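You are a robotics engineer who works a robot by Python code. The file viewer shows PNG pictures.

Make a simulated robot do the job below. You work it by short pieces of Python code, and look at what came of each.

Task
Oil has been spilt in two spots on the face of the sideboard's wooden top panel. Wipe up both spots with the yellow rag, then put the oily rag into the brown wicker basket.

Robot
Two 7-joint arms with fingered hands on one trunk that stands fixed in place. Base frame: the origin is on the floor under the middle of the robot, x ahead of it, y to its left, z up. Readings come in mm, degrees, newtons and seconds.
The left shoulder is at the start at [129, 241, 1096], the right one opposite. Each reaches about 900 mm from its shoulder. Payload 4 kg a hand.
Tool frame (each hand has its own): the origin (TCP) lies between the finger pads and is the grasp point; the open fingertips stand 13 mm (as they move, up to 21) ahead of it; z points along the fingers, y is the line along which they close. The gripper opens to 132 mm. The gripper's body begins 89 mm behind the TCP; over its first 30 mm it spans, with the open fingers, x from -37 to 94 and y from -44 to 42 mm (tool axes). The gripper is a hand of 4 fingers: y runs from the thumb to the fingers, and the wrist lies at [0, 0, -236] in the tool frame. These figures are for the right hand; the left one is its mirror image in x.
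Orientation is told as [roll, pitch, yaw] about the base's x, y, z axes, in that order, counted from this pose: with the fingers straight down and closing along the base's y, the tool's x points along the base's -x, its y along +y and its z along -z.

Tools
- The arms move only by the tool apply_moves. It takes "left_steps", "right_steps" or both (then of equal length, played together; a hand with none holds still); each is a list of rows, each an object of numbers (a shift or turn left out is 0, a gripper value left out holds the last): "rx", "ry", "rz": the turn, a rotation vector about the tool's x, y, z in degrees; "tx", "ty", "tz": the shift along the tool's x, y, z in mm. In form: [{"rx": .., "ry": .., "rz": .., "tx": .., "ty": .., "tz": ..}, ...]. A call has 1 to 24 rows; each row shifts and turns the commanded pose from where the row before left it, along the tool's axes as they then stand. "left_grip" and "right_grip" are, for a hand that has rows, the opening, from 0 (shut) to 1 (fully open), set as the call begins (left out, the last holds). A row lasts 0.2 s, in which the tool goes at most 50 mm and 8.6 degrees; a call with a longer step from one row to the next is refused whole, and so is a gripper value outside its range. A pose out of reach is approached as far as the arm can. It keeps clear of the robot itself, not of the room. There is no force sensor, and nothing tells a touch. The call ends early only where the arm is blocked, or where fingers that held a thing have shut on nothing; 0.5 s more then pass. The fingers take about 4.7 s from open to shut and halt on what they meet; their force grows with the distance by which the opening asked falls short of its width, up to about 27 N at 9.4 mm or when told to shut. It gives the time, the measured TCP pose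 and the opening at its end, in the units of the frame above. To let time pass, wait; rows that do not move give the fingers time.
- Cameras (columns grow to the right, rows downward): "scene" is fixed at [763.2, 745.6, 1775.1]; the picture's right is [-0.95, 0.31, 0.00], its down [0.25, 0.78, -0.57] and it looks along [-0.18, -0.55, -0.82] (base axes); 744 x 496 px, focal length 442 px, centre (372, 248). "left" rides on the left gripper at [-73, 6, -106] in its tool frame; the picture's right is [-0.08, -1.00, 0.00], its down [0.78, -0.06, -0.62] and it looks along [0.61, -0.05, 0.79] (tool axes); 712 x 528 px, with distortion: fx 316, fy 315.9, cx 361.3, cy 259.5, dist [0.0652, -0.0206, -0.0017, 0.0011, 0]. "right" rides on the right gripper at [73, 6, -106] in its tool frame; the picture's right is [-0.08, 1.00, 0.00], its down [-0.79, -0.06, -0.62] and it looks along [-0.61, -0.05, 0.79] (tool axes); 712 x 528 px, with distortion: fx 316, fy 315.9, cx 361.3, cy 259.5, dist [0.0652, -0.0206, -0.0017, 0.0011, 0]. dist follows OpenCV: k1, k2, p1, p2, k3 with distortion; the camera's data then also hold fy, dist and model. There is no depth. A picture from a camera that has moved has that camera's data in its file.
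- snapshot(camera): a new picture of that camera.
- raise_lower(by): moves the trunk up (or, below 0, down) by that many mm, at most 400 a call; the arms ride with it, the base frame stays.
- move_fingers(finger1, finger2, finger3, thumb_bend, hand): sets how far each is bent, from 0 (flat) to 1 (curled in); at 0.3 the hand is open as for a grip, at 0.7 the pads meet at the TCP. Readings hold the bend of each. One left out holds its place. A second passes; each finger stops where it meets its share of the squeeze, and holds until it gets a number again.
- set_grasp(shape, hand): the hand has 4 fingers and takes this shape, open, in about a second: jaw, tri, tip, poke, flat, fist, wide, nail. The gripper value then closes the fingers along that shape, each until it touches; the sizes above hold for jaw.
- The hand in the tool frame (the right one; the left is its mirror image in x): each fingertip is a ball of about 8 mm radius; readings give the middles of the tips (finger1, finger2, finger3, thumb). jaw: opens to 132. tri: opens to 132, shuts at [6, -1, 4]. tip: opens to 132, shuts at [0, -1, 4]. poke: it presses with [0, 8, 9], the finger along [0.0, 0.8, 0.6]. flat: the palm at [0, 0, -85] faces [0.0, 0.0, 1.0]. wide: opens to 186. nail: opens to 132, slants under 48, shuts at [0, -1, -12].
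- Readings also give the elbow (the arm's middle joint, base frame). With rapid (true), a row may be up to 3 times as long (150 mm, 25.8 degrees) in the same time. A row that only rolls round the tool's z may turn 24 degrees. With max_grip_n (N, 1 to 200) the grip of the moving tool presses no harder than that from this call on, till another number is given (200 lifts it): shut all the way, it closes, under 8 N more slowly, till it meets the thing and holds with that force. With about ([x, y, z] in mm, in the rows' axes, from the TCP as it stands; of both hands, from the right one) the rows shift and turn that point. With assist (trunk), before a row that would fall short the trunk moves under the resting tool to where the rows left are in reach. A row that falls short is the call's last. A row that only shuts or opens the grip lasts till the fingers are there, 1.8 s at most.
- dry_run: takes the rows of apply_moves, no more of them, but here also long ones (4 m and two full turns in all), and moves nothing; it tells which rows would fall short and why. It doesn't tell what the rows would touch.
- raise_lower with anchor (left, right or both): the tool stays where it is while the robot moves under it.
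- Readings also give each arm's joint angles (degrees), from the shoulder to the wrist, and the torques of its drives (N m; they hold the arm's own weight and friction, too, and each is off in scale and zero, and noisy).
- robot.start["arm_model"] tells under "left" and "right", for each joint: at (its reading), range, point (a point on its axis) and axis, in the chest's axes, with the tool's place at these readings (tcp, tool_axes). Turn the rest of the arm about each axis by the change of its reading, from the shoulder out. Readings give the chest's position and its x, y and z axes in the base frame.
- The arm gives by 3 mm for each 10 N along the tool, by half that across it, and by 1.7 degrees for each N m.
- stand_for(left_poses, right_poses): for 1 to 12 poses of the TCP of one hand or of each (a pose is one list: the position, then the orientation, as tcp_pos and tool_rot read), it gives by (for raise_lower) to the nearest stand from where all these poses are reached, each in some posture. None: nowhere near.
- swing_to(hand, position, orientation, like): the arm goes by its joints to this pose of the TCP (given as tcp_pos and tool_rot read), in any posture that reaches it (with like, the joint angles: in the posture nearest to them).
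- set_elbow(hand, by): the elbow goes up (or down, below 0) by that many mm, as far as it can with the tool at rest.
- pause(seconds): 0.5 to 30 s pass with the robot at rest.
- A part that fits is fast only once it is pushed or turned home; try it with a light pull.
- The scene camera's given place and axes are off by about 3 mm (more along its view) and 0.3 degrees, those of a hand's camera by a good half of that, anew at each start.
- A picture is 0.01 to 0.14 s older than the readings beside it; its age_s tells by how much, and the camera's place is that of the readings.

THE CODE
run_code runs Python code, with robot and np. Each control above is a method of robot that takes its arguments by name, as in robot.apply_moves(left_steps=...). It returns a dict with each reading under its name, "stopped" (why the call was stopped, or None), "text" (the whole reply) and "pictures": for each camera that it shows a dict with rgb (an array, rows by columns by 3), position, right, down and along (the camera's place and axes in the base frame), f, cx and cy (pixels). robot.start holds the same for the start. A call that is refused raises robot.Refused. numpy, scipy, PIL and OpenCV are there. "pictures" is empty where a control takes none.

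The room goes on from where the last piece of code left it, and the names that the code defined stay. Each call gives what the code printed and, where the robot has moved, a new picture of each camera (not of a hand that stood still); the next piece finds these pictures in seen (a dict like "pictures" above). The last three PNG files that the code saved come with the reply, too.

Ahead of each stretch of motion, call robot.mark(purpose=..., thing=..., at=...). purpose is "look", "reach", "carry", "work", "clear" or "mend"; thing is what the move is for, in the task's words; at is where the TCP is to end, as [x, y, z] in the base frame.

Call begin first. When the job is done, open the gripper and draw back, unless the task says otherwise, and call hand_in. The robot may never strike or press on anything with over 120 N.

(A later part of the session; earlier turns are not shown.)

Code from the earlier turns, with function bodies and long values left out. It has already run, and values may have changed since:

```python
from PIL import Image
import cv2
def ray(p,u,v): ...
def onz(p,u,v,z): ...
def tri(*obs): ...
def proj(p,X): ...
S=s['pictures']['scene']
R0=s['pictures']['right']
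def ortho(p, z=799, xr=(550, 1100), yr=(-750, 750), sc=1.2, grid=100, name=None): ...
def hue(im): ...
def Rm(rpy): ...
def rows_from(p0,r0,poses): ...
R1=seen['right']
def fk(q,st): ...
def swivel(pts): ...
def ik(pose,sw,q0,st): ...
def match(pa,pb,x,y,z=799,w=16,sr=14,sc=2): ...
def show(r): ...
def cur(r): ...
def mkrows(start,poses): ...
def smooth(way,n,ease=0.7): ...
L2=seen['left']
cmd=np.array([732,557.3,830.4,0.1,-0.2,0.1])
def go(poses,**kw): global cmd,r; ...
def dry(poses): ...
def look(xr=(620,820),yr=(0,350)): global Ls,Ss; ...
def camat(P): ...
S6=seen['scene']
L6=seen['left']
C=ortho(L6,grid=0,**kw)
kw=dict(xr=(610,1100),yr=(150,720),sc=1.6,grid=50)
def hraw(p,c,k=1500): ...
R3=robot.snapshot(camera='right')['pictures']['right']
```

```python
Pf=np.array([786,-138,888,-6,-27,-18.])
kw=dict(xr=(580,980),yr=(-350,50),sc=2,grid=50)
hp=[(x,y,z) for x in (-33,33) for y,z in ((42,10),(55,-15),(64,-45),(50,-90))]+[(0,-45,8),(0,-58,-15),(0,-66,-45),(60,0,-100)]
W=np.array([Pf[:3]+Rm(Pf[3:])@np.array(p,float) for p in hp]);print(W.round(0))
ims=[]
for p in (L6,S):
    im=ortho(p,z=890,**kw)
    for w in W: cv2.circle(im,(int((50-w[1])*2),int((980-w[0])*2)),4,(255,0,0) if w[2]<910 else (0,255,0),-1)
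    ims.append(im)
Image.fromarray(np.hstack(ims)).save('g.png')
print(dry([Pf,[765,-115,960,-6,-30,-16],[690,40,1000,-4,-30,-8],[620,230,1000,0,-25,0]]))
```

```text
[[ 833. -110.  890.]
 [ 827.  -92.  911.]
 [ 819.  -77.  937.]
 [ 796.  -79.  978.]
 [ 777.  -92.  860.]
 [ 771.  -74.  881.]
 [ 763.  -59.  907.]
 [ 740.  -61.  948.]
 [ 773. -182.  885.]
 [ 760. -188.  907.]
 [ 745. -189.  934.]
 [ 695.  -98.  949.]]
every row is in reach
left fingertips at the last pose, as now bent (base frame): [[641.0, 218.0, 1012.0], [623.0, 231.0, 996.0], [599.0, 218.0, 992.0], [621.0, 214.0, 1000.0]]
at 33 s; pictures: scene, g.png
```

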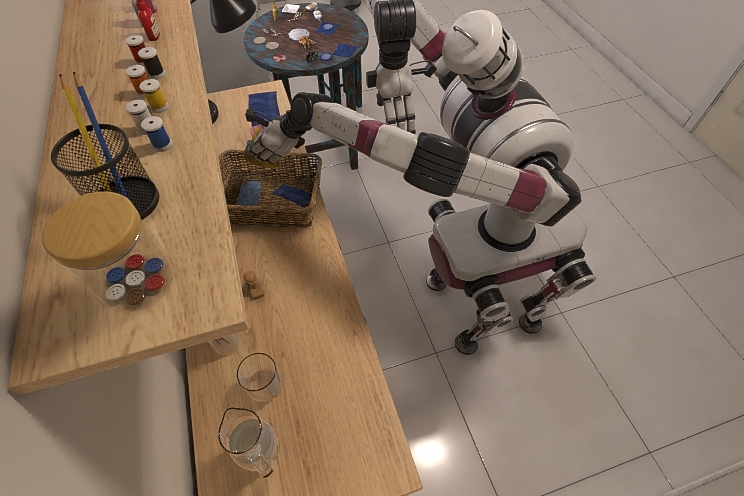

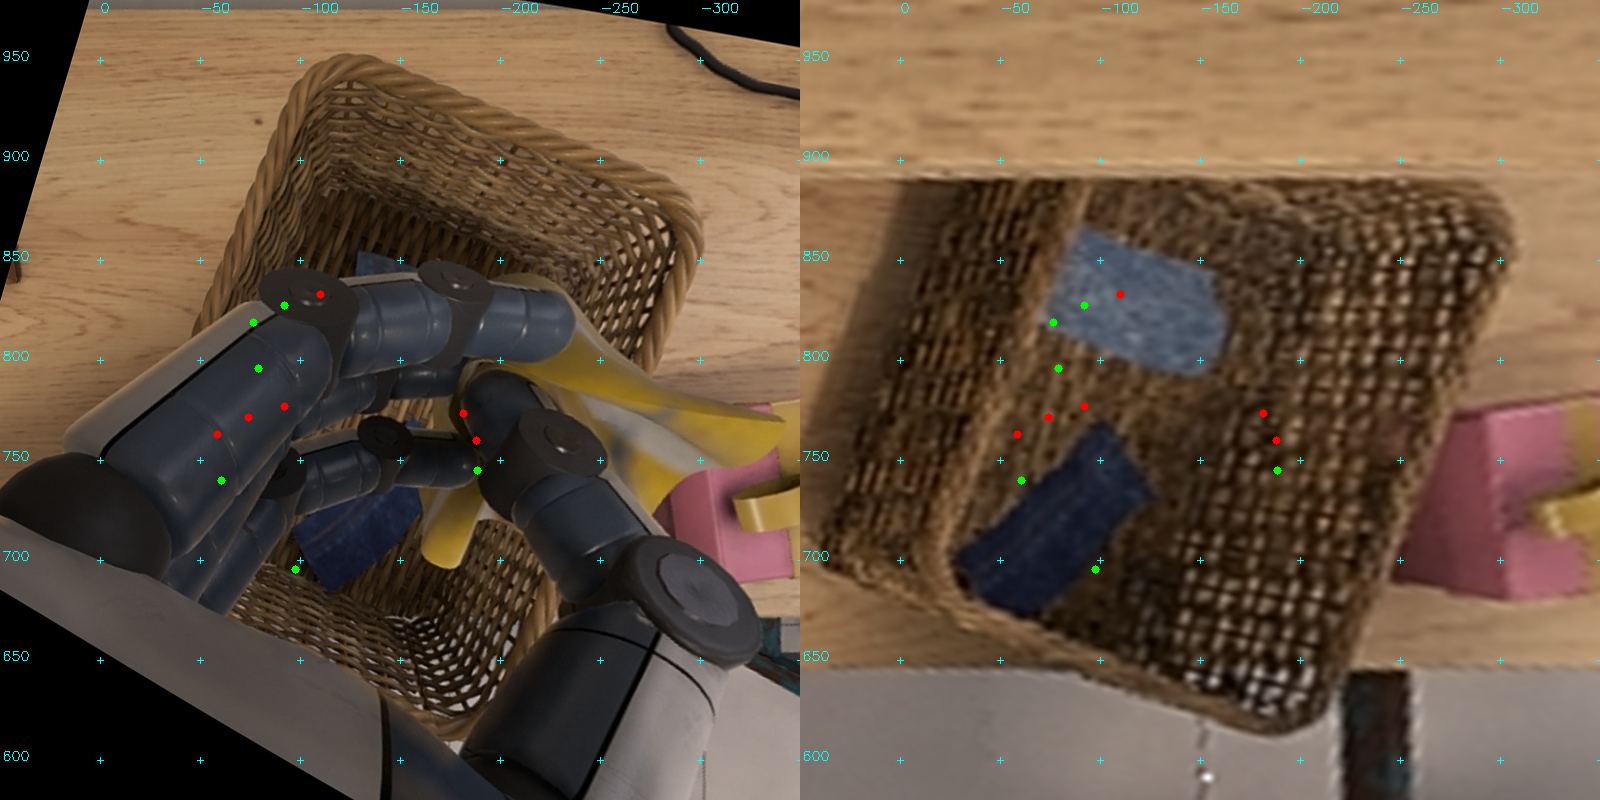

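```python
Pf=np.array([783,-147,880,-6,-28,-18.])
t=dry([Pf]);print(t)
if t.startswith('every'):
    robot.mark(purpose="carry",thing="oily rag",at=[783,-147,880])
    go(smooth([cmd,Pf],8))
```

```text
every row is in reach
left fingertips at the last pose, as now bent (base frame): [[797.0, -164.0, 894.0], [786.0, -147.0, 876.0], [759.0, -151.0, 872.0], [778.0, -162.0, 882.0]]
cmd [ 783. -147.  880.   -6.  -28.  -18.]
35.5 stop None tcp [783.5, -144.6, 880.5] [-6.1, -27.9, -18.0] open 7.4 [0.79, 0.73, 0.79, 0.62]
  tips [[-23.8, -12.8, -2.4], [0.3, 0.4, 5.0], [22.6, -13.4, -2.0], [0.4, -18.0, 0.0]]
  q [140.3, -8.8, 63.8, 56.5, -71.6, -53.8, 133.9] tau [20.91, 3.81, 5.94, -4.42, -0.15, 0.51, -0.01] elbow [496.8, 162.8, 1131.9] chest [159.4, 0.6, 1038.4]
  ! left joints allow a turn about the tool's z of: [300.0, -40.0]
at 36 s; pictures: scene, left
```

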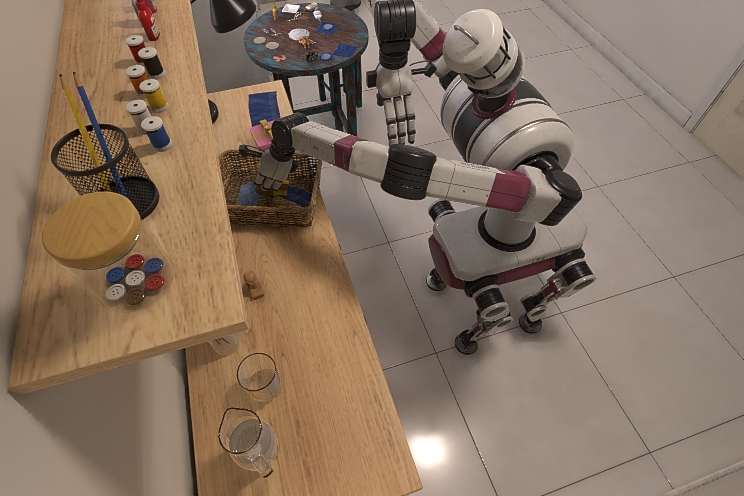

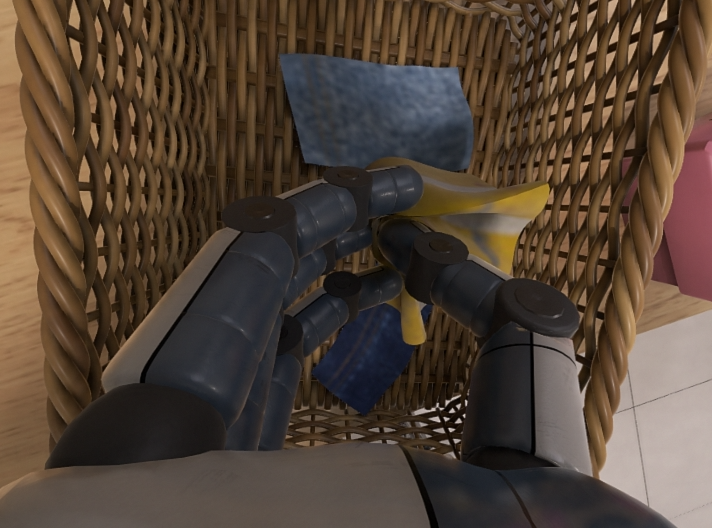

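```python
robot.mark(purpose="clear",thing="oily rag",at=[783,-147,880])
go([cmd],left_grip=0.42);
```

```text
cmd [ 783. -147.  880.   -6.  -28.  -18.]
36.9 stop None tcp [783.3, -145.1, 880.6] [-6.1, -27.9, -18.0] open 55.0 [0.53, 0.53, 0.53, 0.53]
  tips [[-23.0, 35.2, 4.6], [-0.5, 36.1, 5.6], [23.3, 36.0, 5.2], [0.6, -37.5, 3.0]]
  q [140.3, -8.8, 63.8, 56.5, -71.6, -53.8, 133.9] tau [21.01, 3.91, 5.71, -4.65, -0.18, 0.51, 0.0] elbow [496.8, 162.8, 1131.9] chest [159.4, 0.5, 1038.4]
  ! left joints allow a turn about the tool's z of: [300.0, -40.0]
at 37 s; pictures: scene, left
```

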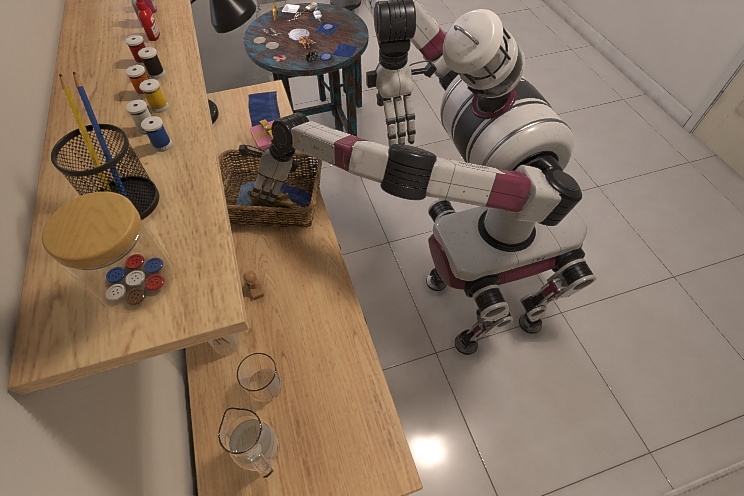

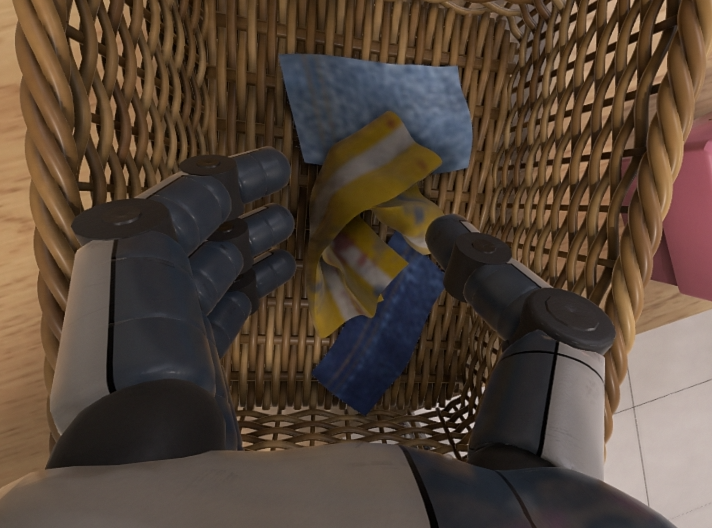

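```python
poses=smooth([cmd,[770,-138,960,-6,-31,-17],[735,-40,1015,-4,-35,-12],[685,180,1025,-1,-38,-3],[655,390,1025,2,-41,5]],20,ease=0.6)
print(np.linalg.norm(np.diff(np.vstack([cmd,poses])[:,:3],axis=0),axis=1).max())
print(proj(camat(poses[-1]),np.array([[820,660,799],[900,630,799],[990,660,799]])).round())
t=dry(poses);print(t)
if t.startswith('every'):
    robot.mark(purpose="clear",thing="brown wicker basket",at=[655,390,1025])
    go(poses,left_grip=1.0)
```

```text
43.643279655041525
[[139.  73.]
 [180.   8.]
 [168. -76.]]
every row is in reach
left fingertips at the last pose, as now bent (base frame): [[672.0, 428.0, 1038.0], [655.0, 427.0, 1023.0], [637.0, 426.0, 1008.0], [661.0, 355.0, 1022.0]]
cmd [ 655.  390. 1025.    2.  -41.    5.]
41.5 stop None tcp [655.8, 391.3, 1026.0] [1.9, -41.0, 4.9] open 131.8 [0.3, 0.3, 0.3, 0.3]
  tips [[-23.1, 74.2, 5.3], [-0.1, 74.3, 4.7], [22.8, 74.6, 4.6], [-0.2, -76.1, 3.5]]
  q [152.3, 75.2, 85.5, 118.4, -101.7, -83.5, 138.2] tau [10.79, -6.67, 7.71, -2.14, -0.55, 0.38, 0.06] elbow [277.6, 564.6, 1087.3] chest [159.5, 0.3, 1036.7]
  ! left joints allow a turn about the tool's z of: [310.0, -30.0]
at 42 s; pictures: scene, left
```

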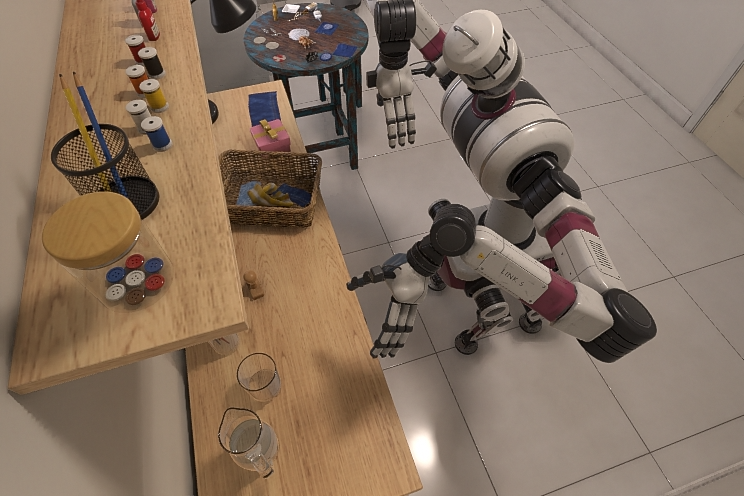

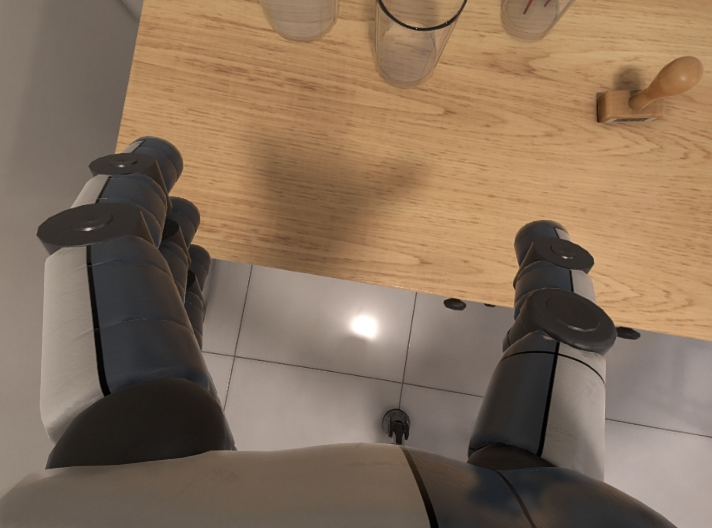

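```python
S7=seen['scene'];L7=seen['left']
Image.fromarray(np.vstack([ortho(S),ortho(S7)])).save('g.png')
kw=dict(xr=(610,960),yr=(-80,690),sc=2,grid=0)
Image.fromarray(np.vstack([np.clip((cv2.GaussianBlur(hue(ortho(p,**kw)),(0,0),2)-0.528)*2200+110,0,255).astype(np.uint8) for p in (S7,L7)])).save('h.png')
```

```text
at 42 s; pictures: g.png, h.png
```

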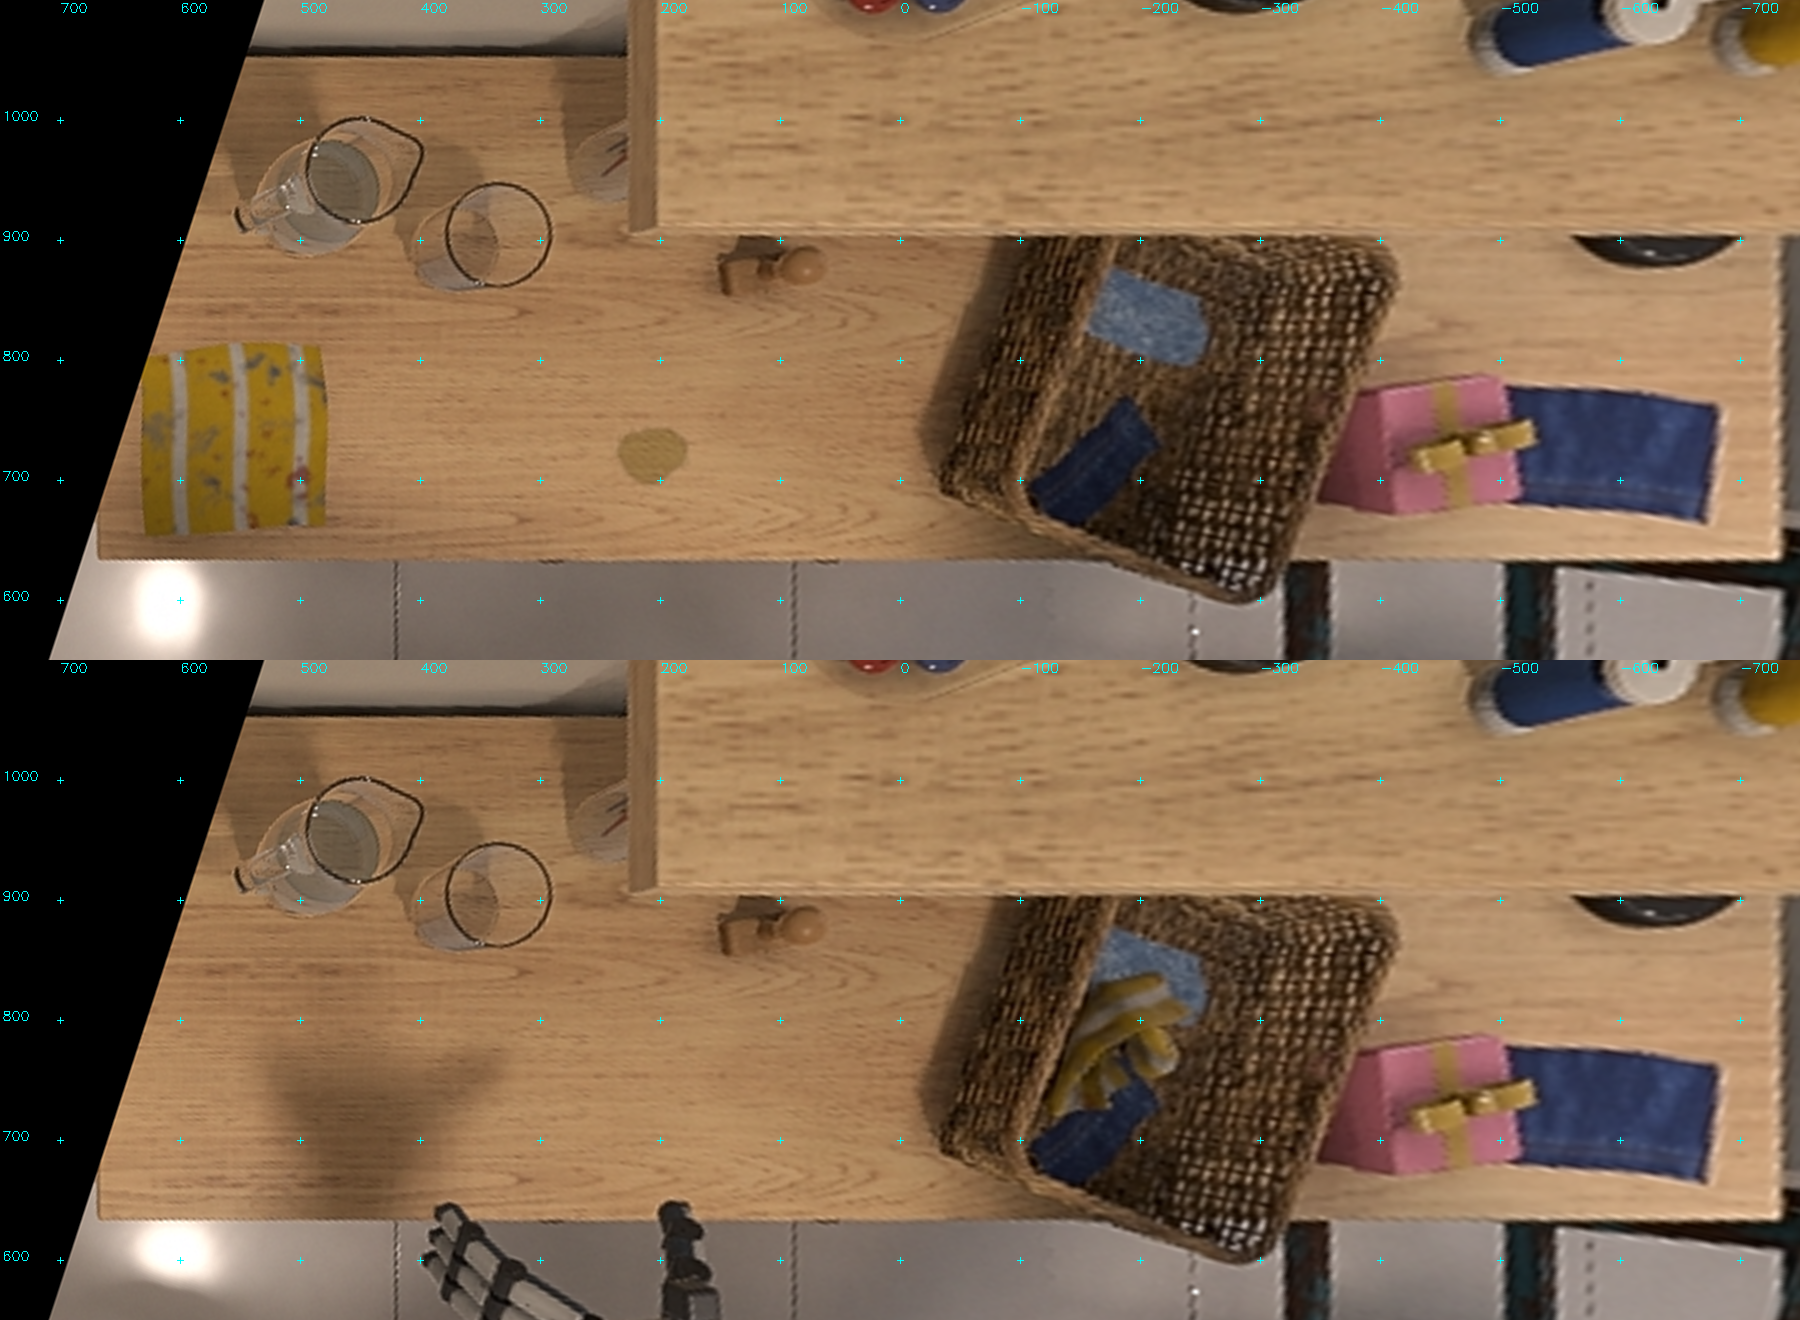

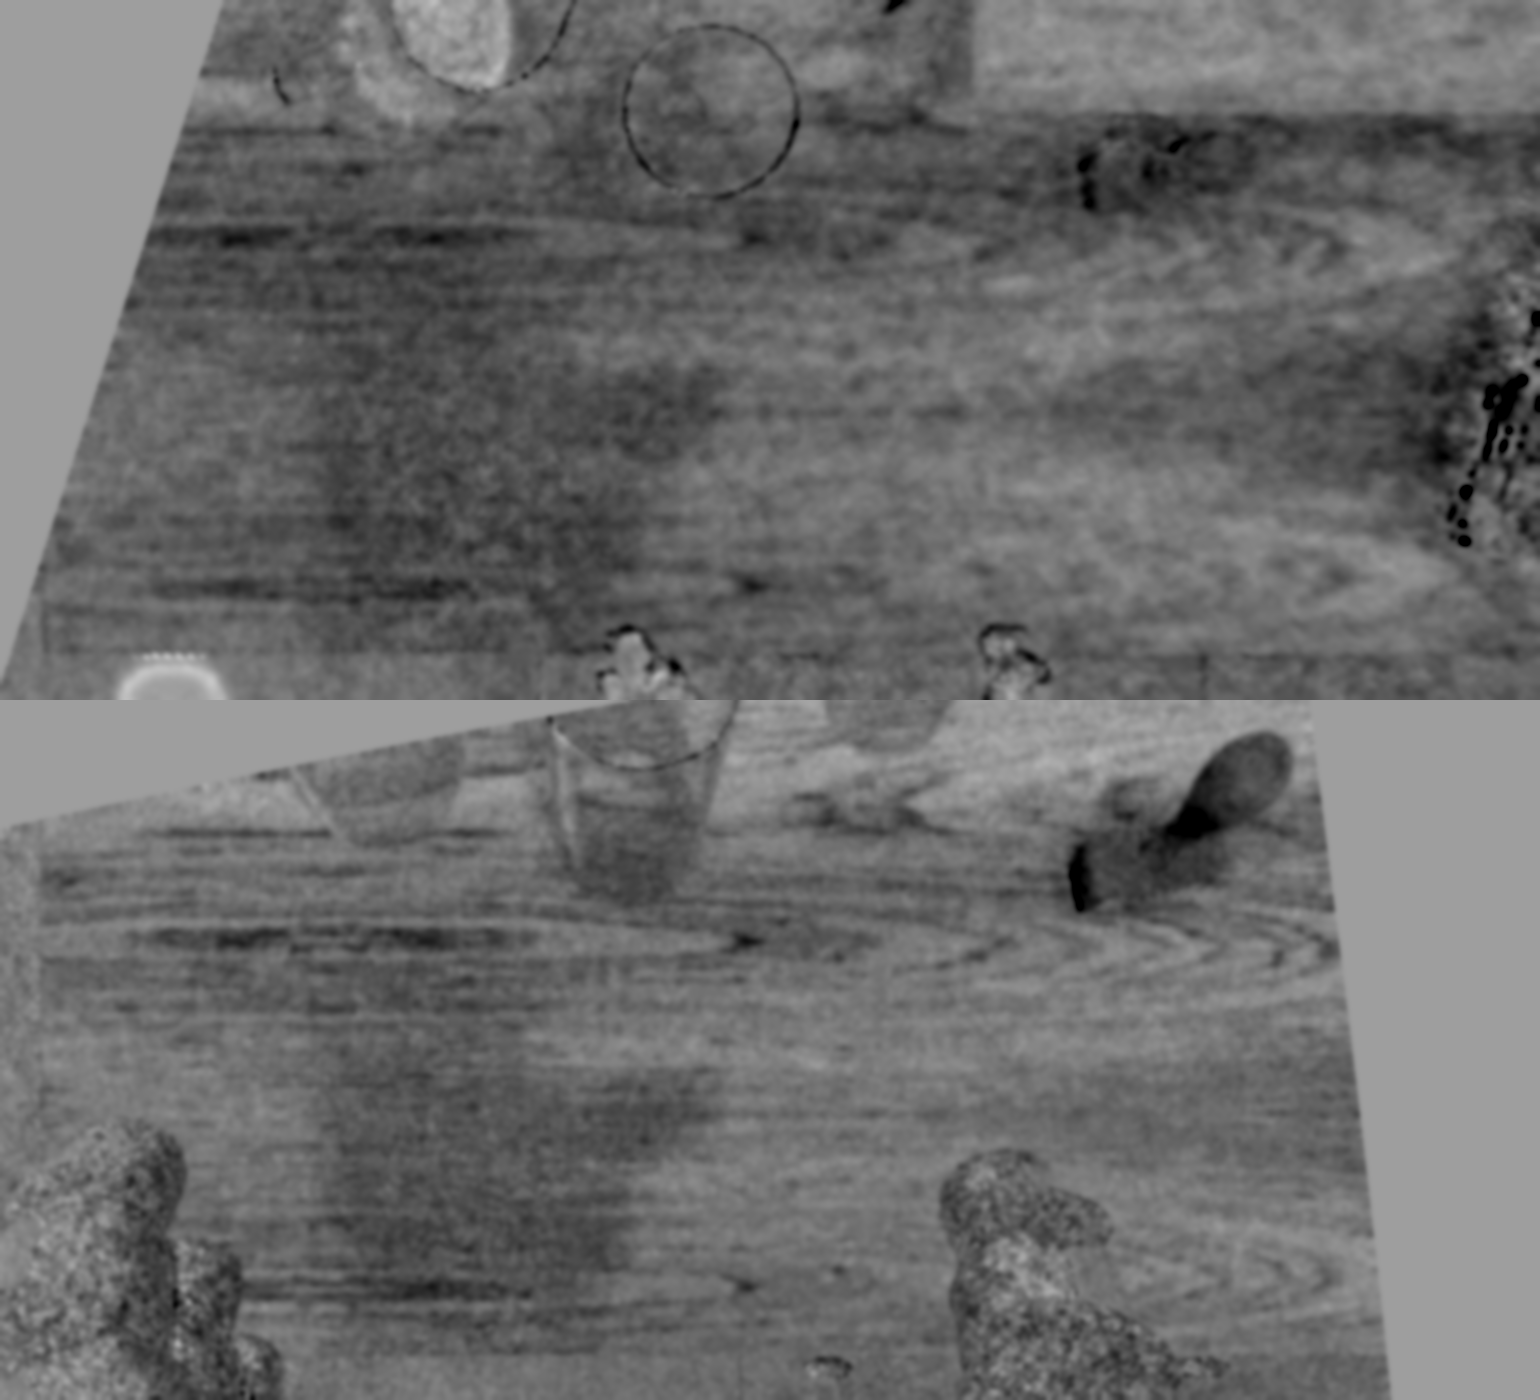

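Request:
hand_in()

```text
Handed in.
```

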